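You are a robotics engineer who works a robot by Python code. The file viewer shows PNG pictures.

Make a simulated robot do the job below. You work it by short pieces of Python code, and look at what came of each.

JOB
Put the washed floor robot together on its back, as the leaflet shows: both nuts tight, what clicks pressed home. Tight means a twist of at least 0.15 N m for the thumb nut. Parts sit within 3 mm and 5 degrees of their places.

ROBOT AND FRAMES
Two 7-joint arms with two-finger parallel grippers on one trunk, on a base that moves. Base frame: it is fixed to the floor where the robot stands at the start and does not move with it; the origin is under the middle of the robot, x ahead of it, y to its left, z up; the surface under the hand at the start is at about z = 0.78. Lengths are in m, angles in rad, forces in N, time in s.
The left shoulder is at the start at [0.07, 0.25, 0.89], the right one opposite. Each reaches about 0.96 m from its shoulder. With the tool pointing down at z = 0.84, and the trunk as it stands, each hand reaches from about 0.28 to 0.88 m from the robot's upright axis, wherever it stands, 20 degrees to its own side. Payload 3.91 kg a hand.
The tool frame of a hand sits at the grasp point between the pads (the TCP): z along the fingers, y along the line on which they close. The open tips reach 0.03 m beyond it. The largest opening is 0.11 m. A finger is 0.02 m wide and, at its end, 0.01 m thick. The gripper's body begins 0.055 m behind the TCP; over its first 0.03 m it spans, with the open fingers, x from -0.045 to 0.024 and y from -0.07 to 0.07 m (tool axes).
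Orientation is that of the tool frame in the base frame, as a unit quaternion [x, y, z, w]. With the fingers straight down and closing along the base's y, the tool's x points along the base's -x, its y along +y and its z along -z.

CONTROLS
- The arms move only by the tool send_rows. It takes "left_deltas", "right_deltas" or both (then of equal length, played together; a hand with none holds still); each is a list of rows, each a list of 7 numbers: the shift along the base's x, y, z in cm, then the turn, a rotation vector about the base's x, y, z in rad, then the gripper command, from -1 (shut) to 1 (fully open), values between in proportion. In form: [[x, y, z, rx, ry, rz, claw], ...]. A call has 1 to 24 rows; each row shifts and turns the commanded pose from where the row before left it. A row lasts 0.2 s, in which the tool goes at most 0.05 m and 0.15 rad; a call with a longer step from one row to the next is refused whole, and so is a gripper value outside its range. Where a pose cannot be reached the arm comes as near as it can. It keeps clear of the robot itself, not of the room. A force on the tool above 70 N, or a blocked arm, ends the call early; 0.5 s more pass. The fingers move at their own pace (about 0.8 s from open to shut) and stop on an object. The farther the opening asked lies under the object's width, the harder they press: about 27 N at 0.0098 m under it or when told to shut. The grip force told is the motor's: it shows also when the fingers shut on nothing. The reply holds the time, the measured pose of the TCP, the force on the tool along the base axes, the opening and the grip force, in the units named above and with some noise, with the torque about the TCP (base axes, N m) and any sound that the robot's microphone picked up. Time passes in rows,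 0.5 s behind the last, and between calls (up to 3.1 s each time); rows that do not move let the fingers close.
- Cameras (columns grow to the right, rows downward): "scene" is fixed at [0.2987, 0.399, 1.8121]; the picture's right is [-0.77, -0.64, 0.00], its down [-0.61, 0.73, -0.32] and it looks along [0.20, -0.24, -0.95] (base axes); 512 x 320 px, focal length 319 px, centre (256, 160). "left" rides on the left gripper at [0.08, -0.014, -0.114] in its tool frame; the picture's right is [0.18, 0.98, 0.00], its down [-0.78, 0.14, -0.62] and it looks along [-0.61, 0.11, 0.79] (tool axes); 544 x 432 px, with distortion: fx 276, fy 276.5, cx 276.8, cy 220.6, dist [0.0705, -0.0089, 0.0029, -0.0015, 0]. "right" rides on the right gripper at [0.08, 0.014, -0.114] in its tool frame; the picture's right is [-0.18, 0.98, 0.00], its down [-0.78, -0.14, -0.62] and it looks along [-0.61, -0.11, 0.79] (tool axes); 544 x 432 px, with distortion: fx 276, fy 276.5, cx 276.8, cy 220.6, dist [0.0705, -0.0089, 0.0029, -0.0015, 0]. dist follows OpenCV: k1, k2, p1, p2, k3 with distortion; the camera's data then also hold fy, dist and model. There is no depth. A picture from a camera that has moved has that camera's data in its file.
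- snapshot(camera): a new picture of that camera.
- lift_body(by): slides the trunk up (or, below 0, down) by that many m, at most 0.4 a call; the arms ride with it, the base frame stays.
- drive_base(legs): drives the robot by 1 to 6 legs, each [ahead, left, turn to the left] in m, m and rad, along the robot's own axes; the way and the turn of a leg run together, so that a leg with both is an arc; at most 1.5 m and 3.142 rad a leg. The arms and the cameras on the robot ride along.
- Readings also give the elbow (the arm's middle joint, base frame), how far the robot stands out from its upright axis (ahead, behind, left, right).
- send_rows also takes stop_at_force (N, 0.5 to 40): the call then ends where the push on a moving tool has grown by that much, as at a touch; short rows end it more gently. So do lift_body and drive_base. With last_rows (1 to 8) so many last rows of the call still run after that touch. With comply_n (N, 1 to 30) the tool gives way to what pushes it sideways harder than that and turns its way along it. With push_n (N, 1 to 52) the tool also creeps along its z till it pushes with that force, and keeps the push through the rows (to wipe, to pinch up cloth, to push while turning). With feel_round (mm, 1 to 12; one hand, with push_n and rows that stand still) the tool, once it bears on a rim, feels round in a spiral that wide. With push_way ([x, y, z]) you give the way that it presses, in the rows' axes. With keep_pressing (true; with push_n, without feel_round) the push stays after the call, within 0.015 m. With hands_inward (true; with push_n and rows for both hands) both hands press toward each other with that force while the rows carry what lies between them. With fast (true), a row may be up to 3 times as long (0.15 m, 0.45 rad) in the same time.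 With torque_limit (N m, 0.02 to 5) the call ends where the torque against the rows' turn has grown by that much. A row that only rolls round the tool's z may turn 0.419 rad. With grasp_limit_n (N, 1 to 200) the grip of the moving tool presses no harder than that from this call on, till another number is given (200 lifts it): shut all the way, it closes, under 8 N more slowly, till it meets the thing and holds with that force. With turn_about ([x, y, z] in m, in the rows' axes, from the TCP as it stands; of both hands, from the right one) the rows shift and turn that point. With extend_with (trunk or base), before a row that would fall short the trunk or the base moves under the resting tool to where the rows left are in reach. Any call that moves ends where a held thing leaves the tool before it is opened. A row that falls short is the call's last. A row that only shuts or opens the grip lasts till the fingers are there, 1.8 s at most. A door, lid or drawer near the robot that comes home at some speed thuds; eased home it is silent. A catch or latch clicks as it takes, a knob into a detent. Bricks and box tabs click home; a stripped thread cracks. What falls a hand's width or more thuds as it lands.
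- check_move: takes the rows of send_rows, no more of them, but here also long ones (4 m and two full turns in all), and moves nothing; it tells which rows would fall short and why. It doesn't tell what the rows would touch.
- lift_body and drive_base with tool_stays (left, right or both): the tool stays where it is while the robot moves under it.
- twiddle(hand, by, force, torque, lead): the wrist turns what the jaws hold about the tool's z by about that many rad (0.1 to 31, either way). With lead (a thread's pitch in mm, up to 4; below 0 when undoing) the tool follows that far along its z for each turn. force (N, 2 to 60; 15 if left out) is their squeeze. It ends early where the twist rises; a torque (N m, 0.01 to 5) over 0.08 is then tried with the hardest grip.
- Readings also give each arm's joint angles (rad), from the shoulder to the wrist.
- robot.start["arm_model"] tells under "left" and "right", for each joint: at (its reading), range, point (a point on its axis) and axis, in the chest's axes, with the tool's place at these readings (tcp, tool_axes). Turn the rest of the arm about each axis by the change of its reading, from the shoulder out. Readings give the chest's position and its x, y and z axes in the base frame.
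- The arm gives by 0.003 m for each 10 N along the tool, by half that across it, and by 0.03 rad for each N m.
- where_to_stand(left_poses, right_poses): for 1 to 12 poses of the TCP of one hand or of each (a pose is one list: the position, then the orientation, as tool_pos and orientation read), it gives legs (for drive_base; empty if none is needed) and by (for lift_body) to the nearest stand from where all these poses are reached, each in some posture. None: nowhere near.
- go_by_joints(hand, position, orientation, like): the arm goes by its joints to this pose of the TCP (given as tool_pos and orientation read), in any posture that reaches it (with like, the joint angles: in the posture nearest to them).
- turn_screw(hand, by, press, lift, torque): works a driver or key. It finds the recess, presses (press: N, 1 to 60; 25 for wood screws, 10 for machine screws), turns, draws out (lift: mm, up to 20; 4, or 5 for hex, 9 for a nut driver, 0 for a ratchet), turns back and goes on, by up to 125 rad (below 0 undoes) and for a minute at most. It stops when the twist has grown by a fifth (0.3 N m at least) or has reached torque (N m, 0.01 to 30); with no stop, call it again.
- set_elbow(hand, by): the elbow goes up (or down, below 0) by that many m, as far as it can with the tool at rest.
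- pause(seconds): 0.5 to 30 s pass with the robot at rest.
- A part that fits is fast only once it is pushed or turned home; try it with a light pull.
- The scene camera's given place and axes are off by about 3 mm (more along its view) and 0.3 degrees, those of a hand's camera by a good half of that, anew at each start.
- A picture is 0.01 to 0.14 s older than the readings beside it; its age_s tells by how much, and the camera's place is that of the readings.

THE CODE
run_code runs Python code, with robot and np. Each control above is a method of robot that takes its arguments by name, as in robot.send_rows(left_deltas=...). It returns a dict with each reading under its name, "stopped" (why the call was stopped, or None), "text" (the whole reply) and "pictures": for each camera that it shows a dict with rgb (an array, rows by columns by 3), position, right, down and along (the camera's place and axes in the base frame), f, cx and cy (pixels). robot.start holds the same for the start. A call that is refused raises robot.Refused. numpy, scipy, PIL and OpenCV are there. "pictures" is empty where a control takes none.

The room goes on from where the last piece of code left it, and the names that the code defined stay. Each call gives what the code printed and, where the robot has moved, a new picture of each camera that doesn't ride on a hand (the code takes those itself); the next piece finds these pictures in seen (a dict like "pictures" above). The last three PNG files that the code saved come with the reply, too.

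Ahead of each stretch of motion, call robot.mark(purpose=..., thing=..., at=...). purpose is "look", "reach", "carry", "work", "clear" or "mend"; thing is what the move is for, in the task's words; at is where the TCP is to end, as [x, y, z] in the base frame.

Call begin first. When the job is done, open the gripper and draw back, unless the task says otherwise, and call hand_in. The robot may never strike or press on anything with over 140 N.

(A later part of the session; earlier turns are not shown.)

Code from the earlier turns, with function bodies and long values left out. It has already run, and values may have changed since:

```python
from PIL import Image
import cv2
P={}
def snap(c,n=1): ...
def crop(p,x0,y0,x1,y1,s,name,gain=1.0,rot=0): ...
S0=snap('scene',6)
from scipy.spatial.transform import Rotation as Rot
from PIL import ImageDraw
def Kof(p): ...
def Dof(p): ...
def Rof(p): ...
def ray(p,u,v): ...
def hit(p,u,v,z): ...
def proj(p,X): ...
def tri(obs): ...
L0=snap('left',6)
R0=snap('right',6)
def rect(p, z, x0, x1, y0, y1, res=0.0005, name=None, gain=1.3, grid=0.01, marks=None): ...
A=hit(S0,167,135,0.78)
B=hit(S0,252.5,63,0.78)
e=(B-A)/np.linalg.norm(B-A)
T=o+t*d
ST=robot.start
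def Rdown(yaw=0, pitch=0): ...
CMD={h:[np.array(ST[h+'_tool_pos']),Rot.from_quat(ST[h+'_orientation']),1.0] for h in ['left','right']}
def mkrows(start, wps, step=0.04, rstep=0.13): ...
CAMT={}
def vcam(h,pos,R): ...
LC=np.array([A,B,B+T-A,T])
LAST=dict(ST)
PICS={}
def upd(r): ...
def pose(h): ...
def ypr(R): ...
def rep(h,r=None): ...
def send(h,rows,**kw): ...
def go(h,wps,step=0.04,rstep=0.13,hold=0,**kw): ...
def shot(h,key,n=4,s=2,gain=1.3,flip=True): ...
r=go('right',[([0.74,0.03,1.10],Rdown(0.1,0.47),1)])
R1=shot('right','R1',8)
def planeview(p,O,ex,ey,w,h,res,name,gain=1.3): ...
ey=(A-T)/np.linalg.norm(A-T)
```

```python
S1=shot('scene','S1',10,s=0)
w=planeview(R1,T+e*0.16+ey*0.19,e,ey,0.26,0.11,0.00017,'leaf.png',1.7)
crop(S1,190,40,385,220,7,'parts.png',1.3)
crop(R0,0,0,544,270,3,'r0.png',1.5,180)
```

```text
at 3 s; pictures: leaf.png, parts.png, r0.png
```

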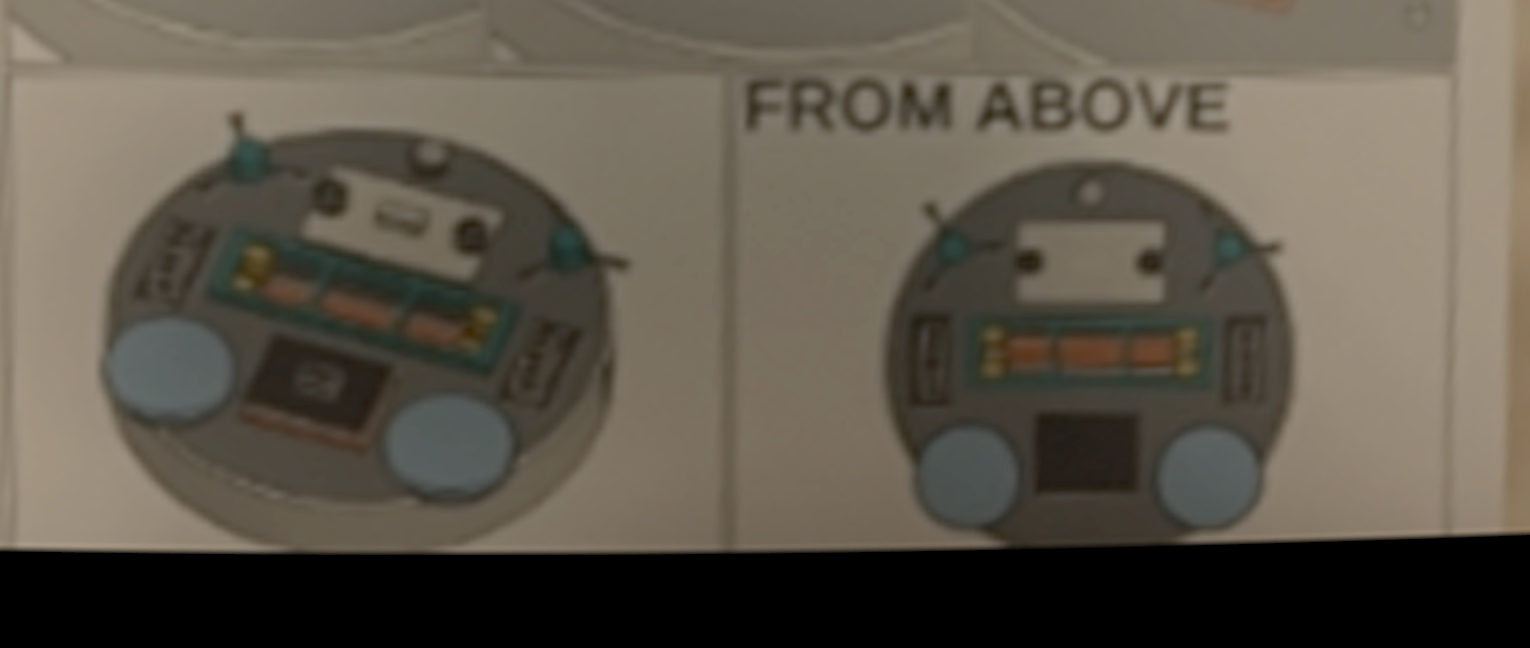

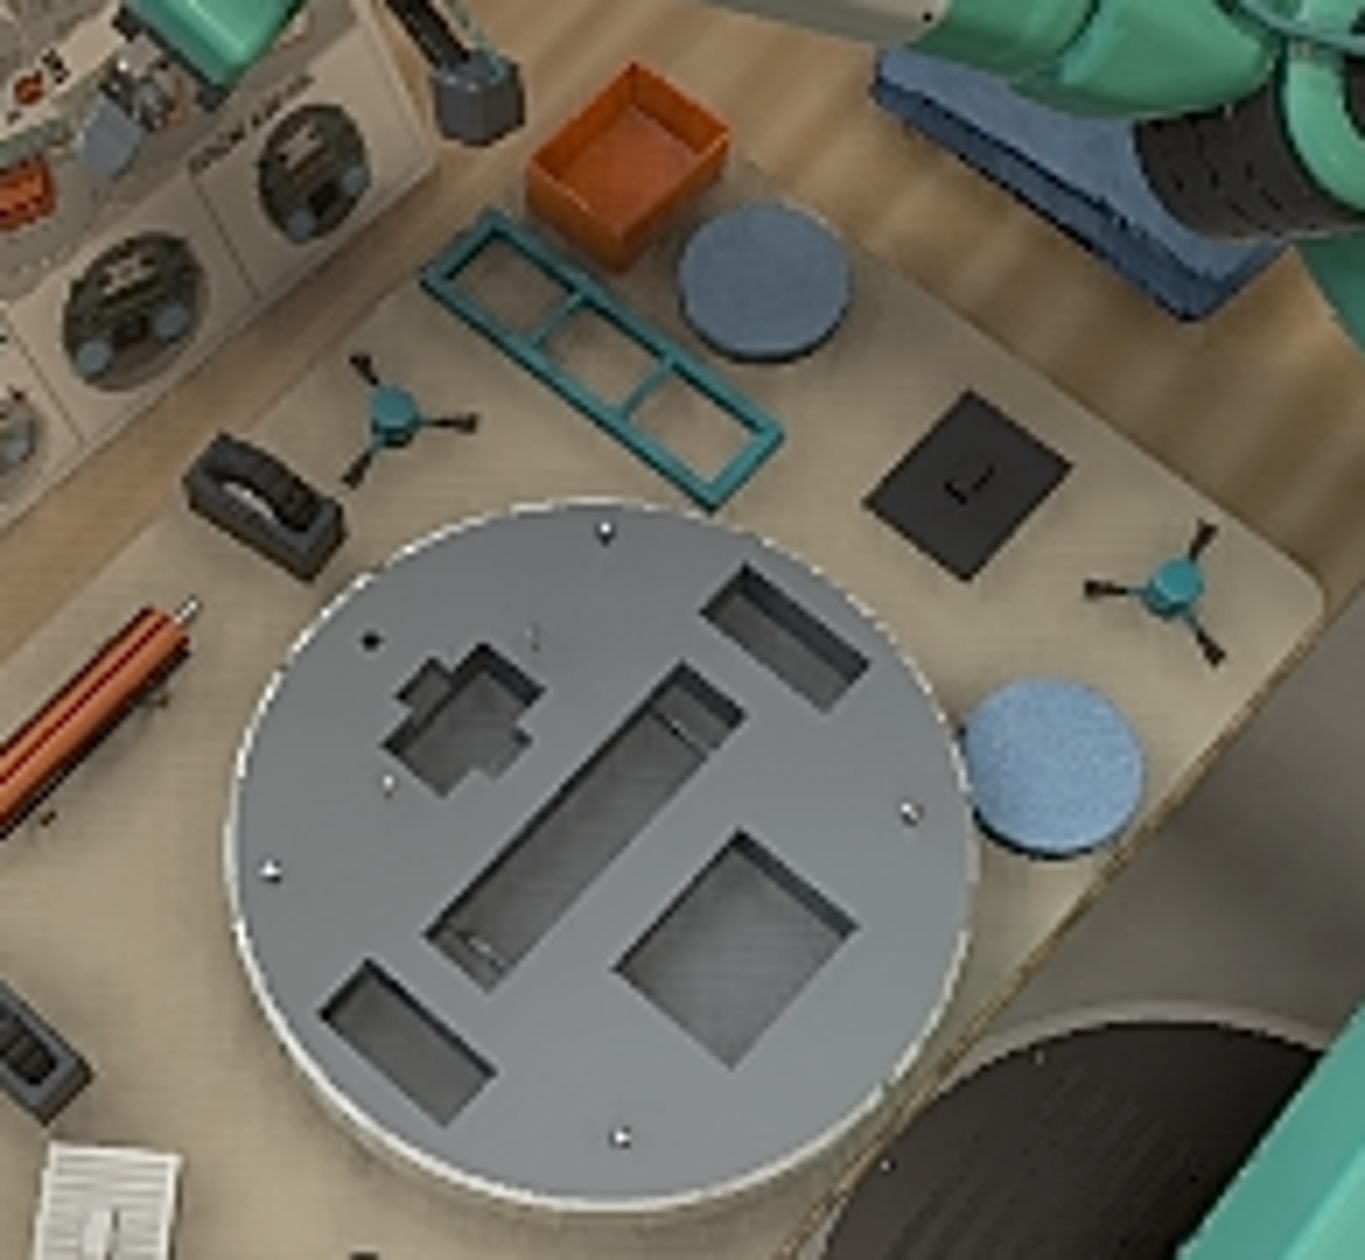

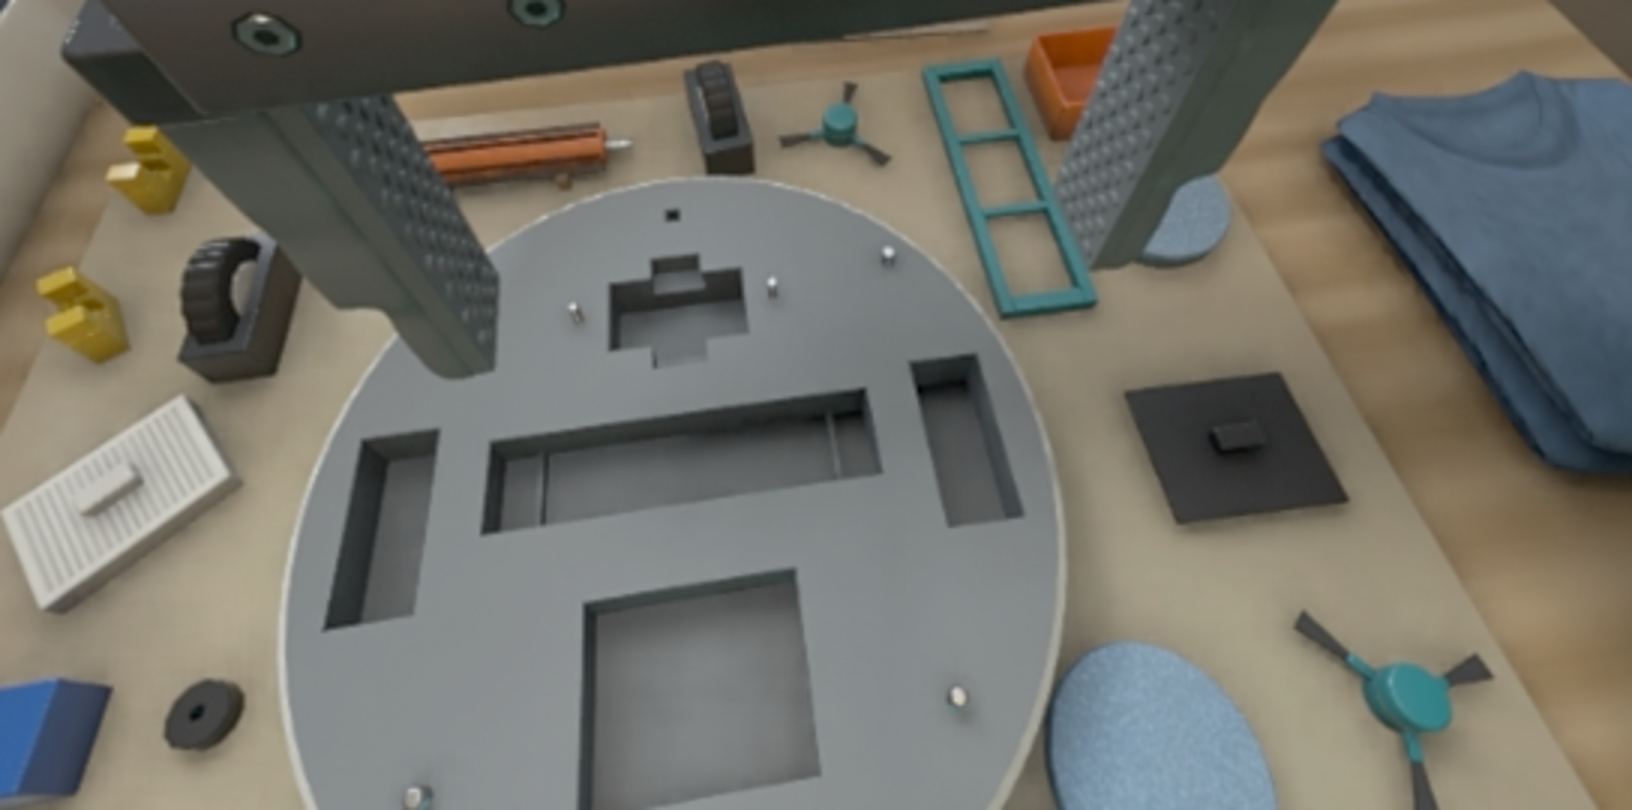

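```python
OFF=0.5
s=lambda x,y:(S1,190+x/7,40+y/7)
rr=lambda x,y:(R0,544-x/3,270-y/3)
l=lambda x,y:(L0,x/2,y/2)
C={'wl_FL':[s(319,1013),rr(361,439),l(276,314)],'wl_FR':[s(368,958),rr(440,429),l(227,305)],'wl_NR':[s(497,1072),rr(415,615),l(210,199)],'wl_NL':[s(446,1128),rr(323,631),l(267,209)],
'wr_FL':[s(699,611),rr(910,362)],'wr_FR':[s(745,563),rr(977,354)],'wr_NR':[s(871,661),rr(1024,517)],'wr_NL':[s(827,714),rr(948,527)],
'tr_FL':[s(424,936),rr(490,441),l(187,284)],'tr_FR':[s(683,660),rr(867,388)],'tr_NR':[s(748,713),rr(883,473)],'tr_NL':[s(490,993),rr(481,535),l(177,227)],
'bin_FL':[s(611,967),rr(583,603),l(82,157)],'bin_FR':[s(739,828),rr(796,568)],'bin_NR':[s(860,926),rr(821,775)],'bin_NL':[s(733,1070),l(43,13)],
'bat_FL':[s(380,744),rr(609,284),l(129,360)],'bat_FR':[s(483,643),rr(743,267),l(21,341)],'bat_NR':[s(546,689),rr(748,333),l(4,295)],'bat_NL':[s(443,798),rr(609,351),l(120,316)],
'caster':[s(371,639),rr(672,215),l(91,393)],
'studL':[s(388,781),rr(573,307),l(146,346)],'studR':[s(534,632),rr(773,281)],'sbL':[s(270,869)],'sbR':[s(605,529),rr(889,251)],'mopL':[s(621,1136),rr(417,796),l(160,86)],'mopR':[s(909,810),rr(958,695)]}
for k,v in C.items():
    if len(v)>1: print(k,*tri(v))
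    else: print(k,hit(*v[0],0.865))
```

```text
wl_FL [0.5028 0.2576 0.8619] [array([-1.2, -0.3]), array([ 0.4, -1.7]), array([-1.7, -1. ])]
wl_FR [0.5025 0.2242 0.8602] [array([-1. , -0.3]), array([ 0.4, -0.9]), array([-1.5, -1.4])]
wl_NR [0.4275 0.227  0.8588] [array([-1.3, -0.6]), array([ 0.5, -1.3]), array([-1.8, -2.7])]
wl_NL [0.4281 0.2609 0.8592] [array([-1.3, -0.3]), array([ 0.2, -2.1]), array([-1.9, -1.5])]
wr_FL [0.4864 0.0057 0.8815] [array([-0. , -0.2]), array([ 0.2, -0.4])]
wr_FR [ 0.4843 -0.0257  0.8835] [array([ 0. , -0.1]), array([ 0.2, -0.2])]
wr_NR [ 0.4106 -0.0191  0.8939] [array([-0.1, -0.4]), array([ 0.2, -1.1])]
wr_NL [0.4123 0.0107 0.8877] [array([-0.3, -0.7]), array([ 0.3, -2.1])]
tr_FL [0.4906 0.2009 0.8617] [array([-1.2, -0.5]), array([ 0.4, -1.8]), array([-1.7, -1.3])]
tr_FR [0.478  0.0282 0.8793] [array([-0.1, -0.4]), array([ 0.4, -0.9])]
tr_NR [0.44   0.03   0.8797] [array([-0.2, -0.5]), array([ 0.3, -1.3])]
tr_NL [0.4517 0.2024 0.8596] [array([-1.2, -0.3]), array([ 0. , -1.8]), array([-1.9, -1.4])]
bin_FL [0.4179 0.1594 0.8612] [array([-1.2, -0.3]), array([-0.2, -1.4]), array([-2.2, -2.1])]
bin_FR [0.4118 0.0726 0.87  ] [array([-0.4, -0.6]), array([ 0.1, -2.2])]
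bin_NR [0.3448 0.0744 0.8666] [array([-1. , -0.7]), array([-0.9, -4.3])]
bin_NL [0.3485 0.1581 0.8505] [array([-1. , -0.4]), array([-2.2, -3.9])]
bat_FL [0.5636 0.1449 0.8613] [array([-1. , -0.1]), array([ 0. , -0.7]), array([-2. , -1.1])]
bat_FR [0.5605 0.0753 0.8609] [array([-1. , -0.5]), array([ 0.3, -1.1]), array([-2.2, -1.3])]
bat_NR [0.5238 0.0765 0.86  ] [array([-1.5,  0.1]), array([-0.5, -0.7]), array([-3.4, -1.9])]
bat_NL [0.5266 0.1465 0.8588] [array([-1.5, -0.2]), array([ 0. , -1.2]), array([-2.8, -1.7])]
caster [0.6003 0.1088 0.862 ] [array([-1.1,  0. ]), array([-0.1, -0.6]), array([-2.3, -1. ])]
studL [0.5482 0.1606 0.866 ] [array([-1.7,  0.6]), array([-1.2, -2.2]), array([-3.6,  0.3])]
studR [0.5373 0.0624 0.8844] [array([-0. , -0.4]), array([ 0.5, -0.8])]
sbL [0.5588 0.2208 0.865 ]
sbR [0.5445 0.0016 0.884 ] [array([ 0. , -0.3]), array([ 0.4, -0.5])]
mopL [0.3682 0.2162 0.8649] [array([-1.5, -0.5]), array([-0.1, -2.1]), array([-2.2, -3. ])]
mopR [0.3588 0.0207 0.8771] [array([-0.7, -0.6]), array([-0.8, -3.2])]
at 3 s; pictures: none, as the robot has not moved
```

```python
for h in ['left','right']:
    for i in range(3):
        p=robot.snapshot(camera=h)['pictures'][h]
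        tp,tR=pose(h);Rt=tR.as_matrix()
        print(h,p['position'],p['right'],p['along'],Rt.T@(p['position']-tp))
print(L0['position'],P['left']['position'])
L0b=shot('left','L0b',10,s=0)
def fingerpts(p,tp,tR,w):
    pts=[[sx*0.01,sy*(w/2+t),0.03] for sy in(-1,1) for sx in(-1,1) for t in (0,0.01)]
    return proj(p,tp+tR.apply(pts))
def overlay(p,segs=[],pts=[],box=None,s=4,name='ov.png',gain=1.4,rot=0,col=(255,0,0,170)):
    box=box or (0,0,p['rgb'].shape[1],p['rgb'].shape[0]);x0,y0,x1,y1=[int(b) for b in box]
    im=Image.fromarray(((p['rgb']/255.)**(1/gain)*255).astype(np.uint8)).crop((x0,y0,x1,y1));im=im.resize((int(im.width*s),int(im.height*s)),Image.BICUBIC)
    d=ImageDraw.Draw(im,'RGBA')
    for g in segs:
        g=np.array(g,float)
        if len(g)==2: g=np.linspace(g[0],g[1],8)
        uv=(proj(p,g)-[x0,y0])*s;d.line([tuple(q) for q in uv],fill=col,width=1)
    for q in pts:
        q=np.array(q,float)
        if len(q)==3:q=proj(p,q)[0]
        c,r=(q-[x0,y0])*s;d.line([(c-5,r),(c+5,r)],fill=(0,255,0,255));d.line([(c,r-5),(c,r+5)],fill=(0,255,0,255))
    if rot: im=im.rotate(rot)
    if name: im.save(name)
    return im
overlay(L0b,pts=fingerpts(L0b,*pose('left'),0.11),box=(60,120,480,300),s=3.5,name='a.png',gain=1.8)
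overlay(R1,pts=fingerpts(R1,*pose('right'),0.1098),box=(70,120,490,300),s=3.5,name='b.png',gain=1.8);
```

```text
left [0.2887 0.4301 1.2485] [-0.1776  0.984  -0.0015] [ 0.6044  0.1079 -0.7894] [ 0.0787 -0.0154 -0.1142]
left [0.2887 0.4301 1.2485] [-0.1776  0.984  -0.0015] [ 0.6044  0.1079 -0.7894] [ 0.0787 -0.0154 -0.1142]
left [0.2887 0.4301 1.2485] [-0.1776  0.984  -0.0015] [ 0.6044  0.1079 -0.7894] [ 0.0787 -0.0154 -0.1142]
right [0.6169 0.0302 1.1674] [0.0612 0.995  0.0789] [ 0.9019 -0.0213 -0.4312] [ 0.0802  0.0151 -0.115 ]
right [0.6169 0.0302 1.1674] [0.0612 0.995  0.0789] [ 0.9019 -0.0213 -0.4312] [ 0.0802  0.0151 -0.115 ]
right [0.6169 0.0302 1.1674] [0.0612 0.995  0.0789] [ 0.9019 -0.0213 -0.4312] [ 0.0802  0.0151 -0.115 ]
[0.2886 0.4298 1.2484] [0.2886 0.4298 1.2484]
at 3 s; pictures: a.png, b.png
```

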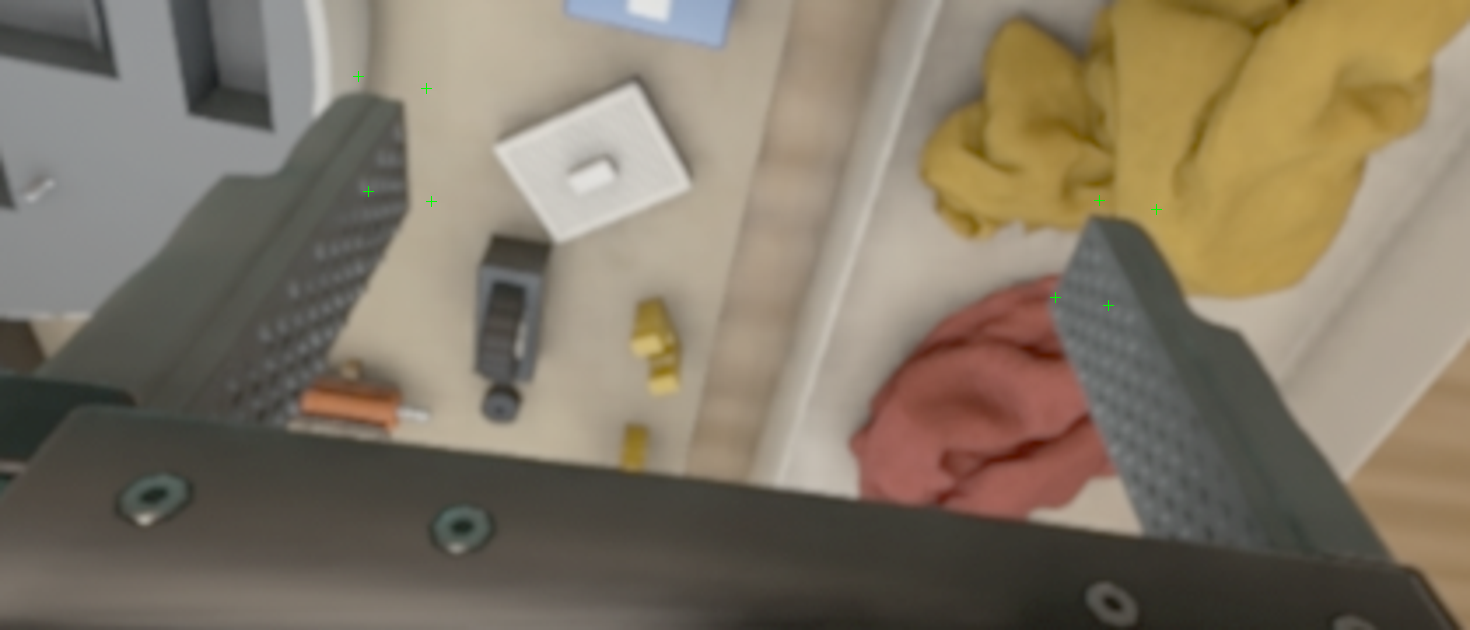

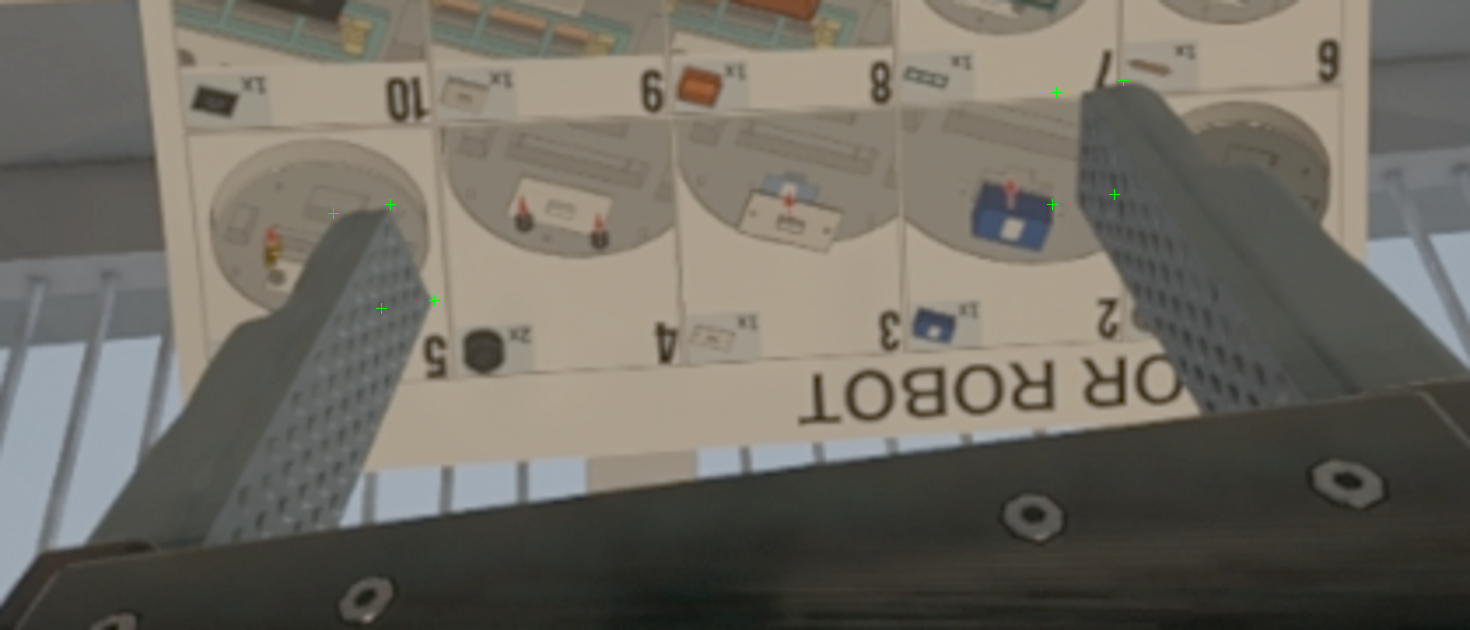

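```python
import time
lib=r'''
from scipy.optimize import least_squares
from scipy.ndimage import map_coordinates, gaussian_filter
MOUNT={'left':np.array([0.08,-0.014,-0.114]),'right':np.array([0.08,0.014,-0.114])}
def rv2m(v): return cv2.Rodrigues(np.array(v,float))[0]
def Rz(a): c,s=np.cos(a),np.sin(a); return np.array([[c,-s,0],[s,c,0],[0,0,1.]])
def campose(key,q):
    p=PICS[key];c=p['cam']
    if 'R0' not in p: p['R0']=Rof(p)
    R=p['R0'];o=np.array(p['position'],float)
    o=o+R@np.array([q[c+'.t0'],q[c+'.t1'],q[c+'.t2']]);R=R@rv2m([q[c+'.r0'],q[c+'.r1'],q[c+'.r2']])
    if key+'.t0' in q:
        o=o+np.array([q[key+'.t0'],q[key+'.t1'],q[key+'.t2']]);R=rv2m([q[key+'.r0'],q[key+'.r1'],q[key+'.r2']])@R
    return o,R
def fproj(key,q,X,oR=None):
    p=PICS[key];o,R=oR or campose(key,q);Xc=(X-o)@R
    a=Xc[:,0]/Xc[:,2];b=Xc[:,1]/Xc[:,2];k=Dof(p);r2=a*a+b*b
    rad=1+k[0]*r2+k[1]*r2*r2
    a2=a*rad+2*k[2]*a*b+k[3]*(r2+2*a*a); b2=b*rad+k[2]*(r2+2*b*b)+2*k[3]*a*b
    fs=1+q.get(p['cam']+'.f',0)
    uv=np.stack([p['f']*fs*a2+p['cx'],p.get('fy',p['f'])*fs*b2+p['cy']],1)
    uv[(Xc[:,2]<0.01)|(r2>3)]=-999
    return uv
def cal(key,q=None):
    q=q or Q;p=dict(PICS[key]);o,R=campose(key,q);fs=1+q.get(p['cam']+'.f',0)
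    p.update(position=o,right=R[:,0],down=R[:,1],along=R[:,2],f=p['f']*fs,fy=p.get('fy',p['f'])*fs);return p
def seg(a,b,n=None,m=0.002):
    a=np.array(a,float);b=np.array(b,float);L=np.linalg.norm(b-a);d=(b-a)/L
    t=np.linspace(min(m,L*0.3),L-min(m,L*0.3),n)
    return a+t[:,None]*d,np.tile(d,(n,1))
def rectE(cx,cy,hx,hy,z,nx=8,ny=8,sides='FNLR',m=0.002):
    E={'F':seg([cx+hx,cy-hy,z],[cx+hx,cy+hy,z],ny,m),'N':seg([cx-hx,cy+hy,z],[cx-hx,cy-hy,z],ny,m),
       'L':seg([cx+hx,cy+hy,z],[cx-hx,cy+hy,z],nx,m),'R':seg([cx-hx,cy-hy,z],[cx+hx,cy-hy,z],nx,m)}
    return [E[s] for s in sides]
def circE(cx,cy,r,z,n=24,a0=0,a1=2*np.pi):
    t=a0+(np.arange(n)+0.5)/n*(a1-a0)
    return [(np.stack([cx+r*np.cos(t),cy+r*np.sin(t),np.full(n,z)],1),np.stack([-np.sin(t),np.cos(t),0*t],1))]
def place(E,x,y,z,yaw,R=None):
    R=Rz(yaw) if R is None else R
    return np.vstack([e[0] for e in E])@R.T+[x,y,z],np.vstack([e[1] for e in E])@R.T
def gmask(key):
    # pixels hidden by the gripper itself
    p=PICS[key];m=np.zeros(p['rgb'].shape[:2],np.uint8)
    if p['cam']=='scene': return m
    h=p['cam'];tp,tR=toolcam(key);w=p['w'];pc=cal(key)
    for sy in(-1,1):
        for (z0,z1,t,xx) in [(0.0,0.031,0.015,0.0115),(-0.056,0.012,0.026,0.013)]:
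            pts=np.array([[sx*xx,sy*(w/2+tt),z] for sx in(-1,1) for tt in(0.0,t) for z in(z0,z1)])
            uv=proj(pc,tp+pts@tR.T);cv2.fillConvexPoly(m,cv2.convexHull(np.int32(uv)),1)
    poly=[(0,225),(90,232),(470,277),(544,290),(544,432),(0,432)] if h=='left' else [(0,285),(80,272),(480,224),(544,224),(544,432),(0,432)]
    cv2.fillPoly(m,[np.int32(poly)],1)
    return cv2.dilate(m,np.ones((5,5),np.uint8))
def toolcam(key):
    p=PICS[key];Rt=Rof(p)@CAMT[p['cam']][1].T
    return np.array(p['position'])-Rt@MOUNT[p['cam']],Rt
def detect(key,X,Tn,q,rng=3.0,thr=4.0,usemask=True):
    p=PICS[key]
    if 'g' not in p: p['g']=gaussian_filter(p['rgb'].astype(float),(0.5,0.5,0))
    if 'mask' not in p: p['mask']=gmask(key)
    uv=fproj(key,q,X);t=fproj(key,q,X+Tn*1e-4)-uv;t/=np.linalg.norm(t,axis=1,keepdims=True)+1e-12;n=np.stack([-t[:,1],t[:,0]],1)
    Hh,W=p['rgb'].shape[:2];ss=np.arange(-rng-1,rng+1.01,0.125)
    ok=(uv[:,0]>3)&(uv[:,0]<W-3)&(uv[:,1]>3)&(uv[:,1]<Hh-3)
    if usemask: ok&=p['mask'][np.clip(uv[:,1].astype(int),0,Hh-1),np.clip(uv[:,0].astype(int),0,W-1)]==0
    prof=0
    for a in(-1,0,1):
        pts=uv[:,None,:]+ss[None,:,None]*n[:,None,:]+a*t[:,None,:]-0.5
        prof=prof+np.stack([map_coordinates(p['g'][:,:,c],[pts[...,1],pts[...,0]],order=3,mode='nearest') for c in range(3)],-1)/3
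    g=np.linalg.norm(prof[:,8:]-prof[:,:-8],axis=2)/np.sqrt(3);sm=ss[4:-4]
    wgt=np.exp(-0.5*(sm/(rng*0.9))**2)
    loc=np.zeros_like(g,bool);loc[:,1:-1]=(g[:,1:-1]>=g[:,:-2])&(g[:,1:-1]>=g[:,2:])
    sc=g*wgt*loc;i=sc.argmax(1);gi=g[np.arange(len(i)),i]
    ok&=(gi>thr)&(sc.max(1)>0)
    return ok,uv+sm[i][:,None]*n,n
def solve(items,free,q=None,pts=[],iters=(4,2.5,1.5),verbose=True,thr=4.0):
    # items: (picture key, model fn(q,key)->(X,T)); free: {name:(prior mean or None, sigma)}; pts:(key,fn,u,v,w)
    q=dict(q or Q);names=list(free);mu=np.array([q[n] if free[n][0] is None else free[n][0] for n in names]);sg=np.array([free[n][1] for n in names])
    for rng in iters:
        obs=[]
        for it in items:
            key,fn=it[:2];X,Tn=fn(q,key);ok,uv,n=detect(key,X,Tn,q,rng,thr,usemask=(len(it)<3 or it[2]));obs.append((key,fn,ok,uv[ok],n[ok]))
        def res(x,split=False):
            qq=dict(q);qq.update(zip(names,mu+x*sg));cp={};out=[]
            for key,fn,ok,uv,n in obs:
                if key not in cp: cp[key]=campose(key,qq)
                r=((fproj(key,qq,fn(qq,key)[0][ok],cp[key])-uv)*n).sum(1)
                out.append(r if split else np.sign(r)*np.sqrt(np.log1p((r/0.4)**2))*0.7)
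            for key,fn,u,v,w in pts:
                if key not in cp: cp[key]=campose(key,qq)
                r=(fproj(key,qq,np.atleast_2d(fn(qq)),cp[key])[0]-[u,v]);out.append(r if split else r*w)
            return out if split else np.concatenate(out+[x])
        x0=(np.array([q[n] for n in names])-mu)/sg
        so=least_squares(res,x0,diff_step=None,max_nfev=12,x_scale='jac')
        q.update(zip(names,mu+so.x*sg))
    sd=np.sqrt(np.diag(np.linalg.inv(so.jac.T@so.jac)))*sg
    if verbose:
        rs=res(so.x,True)
        print(' '.join(f'{o[0]}:{len(r)}/{np.median(abs(r)) if len(r) else 0:.2f}' for o,r in zip(obs,rs)))
        if pts: print('pts',[np.round(r,1).tolist() for r in rs[len(obs):]])
        print(', '.join(f'{n}={q[n]:.4f}({s*1000:.1f})' for n,s in zip(names,sd) if verbose==2 or n.split('.')[0] not in PICS))
    return q
def show(key,fns,q=None,s=4,name='ov.png',pad=15,gain=1.4,box=None,ret=False):
    q=q or Q;p=PICS[key];uv=np.vstack([fproj(key,q,f(q,key)[0]) for f in fns]);Hh,W=p['rgb'].shape[:2]
    uv=uv[(uv[:,0]>0)&(uv[:,0]<W)&(uv[:,1]>0)&(uv[:,1]<Hh)]
    box=box or (max(0,uv[:,0].min()-pad),max(0,uv[:,1].min()-pad),min(W,uv[:,0].max()+pad),min(Hh,uv[:,1].max()+pad))
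    box=[int(b) for b in box];s=s or min(1200/(box[2]-box[0]),900/(box[3]-box[1]))
    im=overlay(p,box=box,s=s,name=None,gain=gain);d=ImageDraw.Draw(im)
    for u in (uv-box[:2])*s: d.ellipse([u[0]-1.2,u[1]-1.2,u[0]+1.2,u[1]+1.2],fill=(255,0,0))
    d.text((2,2),f'{key} {box} x{s:.2f}',fill=(255,255,0))
    if name: im.save(name)
    return im
def shot(h,key,n=6,s=2,gain=1.3):
    p=snap(h,n);PICS[key]=p;p['cam']=h
    if h!='scene':
        p['tool']=pose(h);p['w']=LAST[h+'_gripper_width']
        for i in range(3): Q[f'{key}.t{i}']=0.;Q[f'{key}.r{i}']=0.
    if s:
        im=Image.fromarray(((p['rgb'][:(320 if h=='scene' else 300)]/255.)**(1/gain)*255).astype(np.uint8));im=im.resize((int(im.width*s),int(im.height*s)),Image.BICUBIC);im.save(key+'.png')
    return p
def camfree(keys,ts=0.0005,rs=0.0007):
    f={}
    for c in set(PICS[k]['cam'] for k in keys):
        for i in range(3): f[f'{c}.t{i}']=(0,0.003 if c=='scene' else 0.0016);f[f'{c}.r{i}']=(0,0.005 if c=='scene' else 0.003)
    for k in keys:
        if PICS[k]['cam']!='scene':
            for i in range(3): f[f'{k}.t{i}']=(0,ts);f[f'{k}.r{i}']=(0,rs)
    return f
'''
exec(lib)
Q={}
for c in ['scene','left','right']:
    for i in range(3): Q[f'{c}.t{i}']=0.;Q[f'{c}.r{i}']=0.
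for k,c in [('S0','scene'),('S1','scene'),('L0','left'),('L0b','left'),('R0','right'),('R1','right')]:
    PICS[k]['cam']=c;PICS[k]['w']=0.11
    if c!='scene':
        for i in range(3): Q[f'{k}.t{i}']=0.;Q[f'{k}.r{i}']=0.
BP=dict(bx=0.462,by=0.114,bz=0.86,ba=-0.04,wx=0.0,wy=0.128,whx=0.038,why=0.017,tx=0.007,thx=0.0195,thy=0.087,nx=-0.082,nhx=0.036,nhy=0.045,ax=0.081,ahx=0.0185,ahy=0.0355,aox=0.031,aoy=0.013,cx=0.137,ch=0.004)
Q.update(BP)
def body_edges(q,parts='wtnac'):
    E=[]
    if 'w' in parts or 'l' in parts: E+=rectE(q['wx'],q['wy'],q['whx'],q['why'],0,10,5)
    if 'w' in parts or 'r' in parts: E+=rectE(q['wx'],-q['wy'],q['whx'],q['why'],0,10,5)
    if 't' in parts: E+=rectE(q['tx'],0,q['thx'],q['thy'],0,6,20)
    if 'n' in parts: E+=rectE(q['nx'],0,q['nhx'],q['nhy'],0,10,12)
    if 'a' in parts:
        E+=rectE(q['ax'],0,q['ahx'],q['ahy'],0,6,5,'LR')+rectE(q['ax'],0,q['aox'],q['aoy'],0,4,4,'FN')
        for sx in(-1,1):
            for sy in(-1,1): E+=[seg([q['ax']+sx*q['ahx'],sy*q['aoy'],0],[q['ax']+sx*q['ahx'],sy*q['ahy'],0],3,0.003),seg([q['ax']+sx*q['ahx'],sy*q['aoy'],0],[q['ax']+sx*q['aox'],sy*q['aoy'],0],2,0.004)]
    if 'c' in parts: E+=rectE(q['cx'],0,q['ch'],q['ch'],0,1,1,m=0.004)
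    return E
def bodyf(parts='wtnac'): return lambda q,k:place(body_edges(q,parts),q['bx'],q['by'],q['bz'],q['ba'])
def B2W(x,y,z=0,q=None):
    q=q or Q;return Rz(q['ba'])@np.array([x,y,z])+[q['bx'],q['by'],q['bz']]
def W2B(X,q=None):
    q=q or Q;return Rz(-q['ba'])@(np.array(X)-[q['bx'],q['by'],q['bz']])
cf={'wl':lambda q,a,b:B2W(q['wx']+a*q['whx'],q['wy']+b*q['why'],0,q),'wr':lambda q,a,b:B2W(q['wx']+a*q['whx'],-q['wy']+b*q['why'],0,q),'tr':lambda q,a,b:B2W(q['tx']+a*q['thx'],b*q['thy'],0,q),'bin':lambda q,a,b:B2W(q['nx']+a*q['nhx'],b*q['nhy'],0,q),'bat':lambda q,a,b:B2W(q['ax']+a*q['ahx'],b*q['ahy'],0,q)}
pts=[]
for k,v in C.items():
    if '_' in k:
        n,c=k.split('_');a=1 if c[0]=='F' else -1;b=1 if c[1]=='L' else -1
        for p,u,vv in v: pts.append(([kk for kk in PICS if PICS[kk] is p][0],(lambda q,n=n,a=a,b=b:cf[n](q,a,b)),u,vv,1.5))
bfree={k:(None,0.02) for k in BP if k!='wx'}
Q=solve([],{**bfree,**camfree(['S1','R0','L0'])},pts=pts,iters=(1,))
t=time.time()
Q=solve([(k,bodyf()) for k in ['S1','R0','L0']],{**bfree,**camfree(['S1','R0','L0'])},iters=(2.5,1.5),verbose=2);print(time.time()-t)
show('R0',[bodyf()],s=0,name='a.png');show('S1',[bodyf()],s=0,name='b.png');
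```

```text

pts [[-0.2, 0.1], [-0.4, -0.3], [0.7, 0.2], [0.3, 0.0], [0.1, 0.2], [0.3, -0.2], [0.1, -0.2], [0.6, 0.2], [-0.2, -1.1], [-0.1, -0.0], [-0.1, 0.1], [-0.3, 0.5], [-0.1, 0.2], [0.2, -0.2], [0.0, 0.0], [0.2, 0.1], [0.0, 0.2], [-0.1, 0.3], [-0.3, -0.1], [-0.2, 0.0], [-0.1, -0.3], [-0.3, -0.3], [0.9, 0.1], [-0.2, 0.1], [0.4, -0.1], [0.0, 0.2], [0.1, -0.1], [0.1, -0.1], [-0.1, -0.2], [-0.0, 0.4], [0.2, 0.1], [-0.4, 0.1], [1.1, -0.4], [0.2, -0.1], [0.1, 0.1], [-0.1, -0.1], [-0.1, -0.7], [-0.1, 0.0], [-0.8, 0.9], [0.2, 0.2], [-0.0, 0.0], [0.5, -0.2], [0.2, -0.4], [0.3, -0.1], [0.4, -0.1], [-0.2, 0.1], [-0.3, 0.6], [-1.0, -0.3], [-0.2, -0.2], [0.1, 0.4], [-1.4, 0.0]]
bx=0.4628(1.8), by=0.1135(1.8), bz=0.8568(3.1), ba=-0.0384(2.5), wy=0.1296(0.8), whx=0.0379(0.3), why=0.0170(0.3), tx=0.0078(0.4), thx=0.0200(0.4), thy=0.0887(0.6), nx=-0.0791(0.6), nhx=0.0345(0.4), nhy=0.0442(0.4), ax=0.0843(0.7), ahx=0.0187(0.4), ahy=0.0353(0.4), aox=0.0310(20.0), aoy=0.0130(20.0), cx=0.1370(20.0), ch=0.0040(20.0), right.t0=-0.0003(1.5), right.r0=0.0002(2.7), right.t1=-0.0001(1.4), right.r1=-0.0006(2.7), right.t2=-0.0003(1.4), right.r2=-0.0004(2.4), scene.t0=-0.0015(2.6), scene.r0=0.0009(2.8), scene.t1=-0.0005(2.6), scene.r1=-0.0047(2.8), scene.t2=0.0008(2.7), scene.r2=0.0005(3.6), left.t0=0.0002(1.4), left.r0=0.0012(2.6), left.t1=-0.0001(1.4), left.r1=-0.0003(2.4), left.t2=-0.0001(1.4), left.r2=-0.0002(2.5)
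S1:199/0.01 R0:192/0.10 L0:107/0.12
bx=0.4640(1.6), by=0.1131(1.6), bz=0.8566(2.7), ba=-0.0390(2.2), wy=0.1297(0.6), whx=0.0383(0.2), why=0.0173(0.1), tx=0.0079(0.2), thx=0.0203(0.1), thy=0.0890(0.5), nx=-0.0789(0.4), nhx=0.0344(0.2), nhy=0.0444(0.3), ax=0.0838(0.5), ahx=0.0192(0.2), ahy=0.0351(0.2), aox=0.0312(0.3), aoy=0.0133(0.2), cx=0.1339(1.5), ch=0.0038(1.1), right.t0=-0.0007(1.4), right.r0=-0.0003(2.5), right.t1=0.0006(1.3), right.r1=-0.0005(2.2), right.t2=0.0004(1.3), right.r2=0.0005(2.1), scene.t0=-0.0015(2.5), scene.r0=0.0016(2.7), scene.t1=-0.0010(2.5), scene.r1=-0.0050(2.7), scene.t2=0.0025(2.5), scene.r2=0.0003(2.7), left.t0=0.0011(1.4), left.r0=-0.0008(2.3), left.t1=-0.0005(1.3), left.r1=-0.0003(2.2), left.t2=-0.0011(1.3), left.r2=0.0002(2.3), R0.t0=0.0001(0.5), R0.r0=-0.0000(0.7), R0.t1=-0.0001(0.5), R0.r1=-0.0000(0.7), R0.t2=0.0000(0.5), R0.r2=-0.0000(0.7), L0.t0=-0.0001(0.5), L0.r0=0.0000(0.7), L0.t1=0.0001(0.5), L0.r1=-0.0000(0.7), L0.t2=0.0001(0.5), L0.r2=-0.0000(0.7)
5.384003639221191
at 3 s; pictures: a.png, b.png
```

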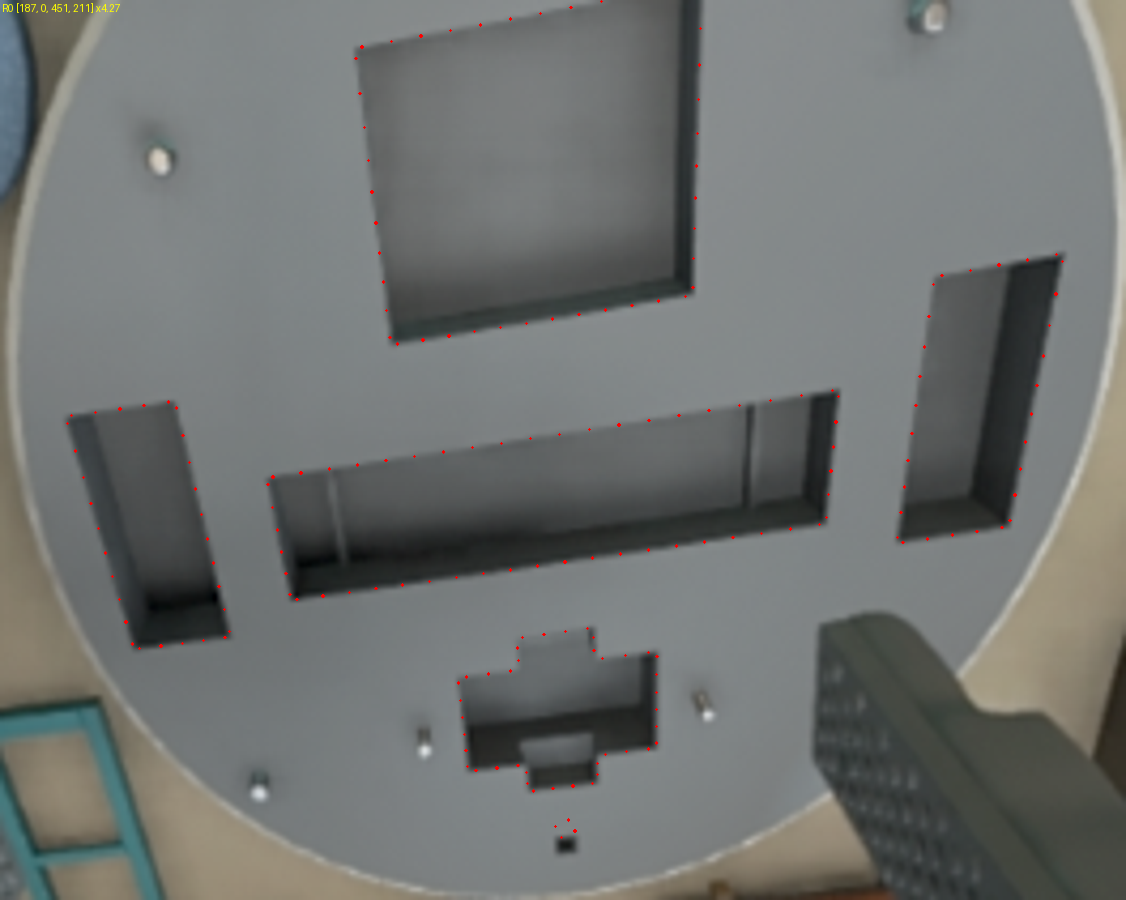

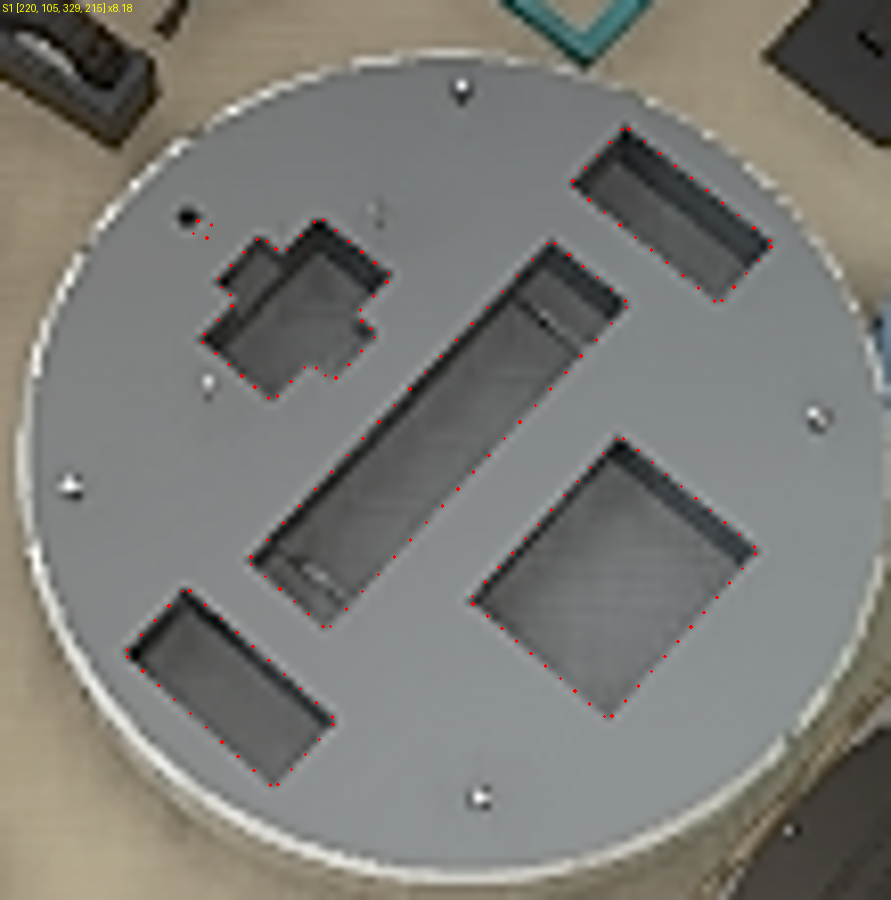

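```python
lib2=r'''
def boxE(hx,hy,z0,z1,camloc,cx=0,cy=0,top=True,bottom=True,vert=True,dens=0.006):
    nx=max(3,int(2*hx/dens));ny=max(3,int(2*hy/dens));E=[]
    if top: E+=rectE(cx,cy,hx,hy,z1,nx,ny)
    vis={'F':camloc[0]>cx+hx,'N':camloc[0]<cx-hx,'L':camloc[1]>cy+hy,'R':camloc[1]<cy-hy}
    sides=''.join(s for s in 'FNLR' if vis[s])
    if bottom and sides: E+=rectE(cx,cy,hx,hy,z0,nx,ny,sides)
    if vert:
        for a,sa in((1,'F'),(-1,'N')):
            for b,sb in((1,'L'),(-1,'R')):
                if vis[sa] or vis[sb]: E+=[seg([cx+a*hx,cy+b*hy,z0],[cx+a*hx,cy+b*hy,z1],3)]
    return E
def camloc(key,n,Q0):
    return Rz(-Q0[n+'.a'])@(np.array(PICS[key]['position'])-[Q0[n+'.x'],Q0[n+'.y'],Q0[n+'.z']])
def boxf(n,dim=None,**kw):
    # pose n.x n.y n.z (top) n.a ; dims dim.hx dim.hy dim.h
    dim=dim or n;Q0=dict(Q)
    def f(q,k):
        cl=camloc(k,n,Q0)
        # freeze the sample counts and visibility at the first guess
        E0=boxE(Q0[dim+'.hx'],Q0[dim+'.hy'],-Q0[dim+'.h'],0,cl,**kw)
        sc=np.array([q[dim+'.hx']/Q0[dim+'.hx'],q[dim+'.hy']/Q0[dim+'.hy'],q[dim+'.h']/Q0[dim+'.h']])
        return place([(e[0]*sc,e[1]) for e in E0],q[n+'.x'],q[n+'.y'],q[n+'.z'],q[n+'.a'])
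    return f
def setp(n,**kw): Q.update({n+'.'+k:float(v) for k,v in kw.items()})
def fr(n,names,s=0.01): return {n+'.'+k:(None,s*(10 if k=='a' else 1)) for k in names.split()}
def quad(key,uvs,z):
    p=cal(key);X=np.array([hit(p,u,v,z) for u,v in uvs]);d=np.roll(X,-1,0)-X
    return X.mean(0),np.linalg.norm(d,axis=1),np.degrees(np.arctan2(d[:,1],d[:,0]))
'''
exec(lib2)
Q['cx']=0.141
for z in(0.805,0.81,0.815): print('bat',z,quad('L0',np.array([(450,197),(543,217),(534,266),(444,246)])/2,z))
print('cover',quad('L0',np.array([(390,-8),(584,47),(562,163),(388,121)])/2,0.787))
print(tri([(cal('L0'),203,32.5),(cal('S1'),260,244.2)]))
crop(L0b,130,0,310,260,5,'a.png',1.3,180)
crop(R0,440,0,544,240,5,'b.png',1.3,180)
crop(S1,130,110,290,290,7,'c.png',1.3)
```

```text
bat 0.805 (array([0.433 , 0.4088, 0.805 ]), array([0.071 , 0.0387, 0.0727, 0.0373]), array([ 88.9915,  -1.4762, -92.1571, 175.9013]))
bat 0.81 (array([0.4314, 0.409 , 0.81  ]), array([0.0702, 0.0383, 0.0719, 0.0369]), array([ 88.9915,  -1.4762, -92.1571, 175.9013]))
bat 0.815 (array([0.4297, 0.4093, 0.815 ]), array([0.0694, 0.0378, 0.0711, 0.0365]), array([ 88.9915,  -1.4762, -92.1571, 175.9013]))
cover (array([0.3424, 0.3908, 0.787 ]), array([0.1266, 0.0702, 0.1279, 0.0709]), array([ 88.2756,  -1.4043, -91.4017, 177.5774]))
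(array([0.3382, 0.3428, 0.809 ]), [array([-0. , -0.1]), array([-0., -0.])])
at 3 s; pictures: a.png, b.png, c.png
```

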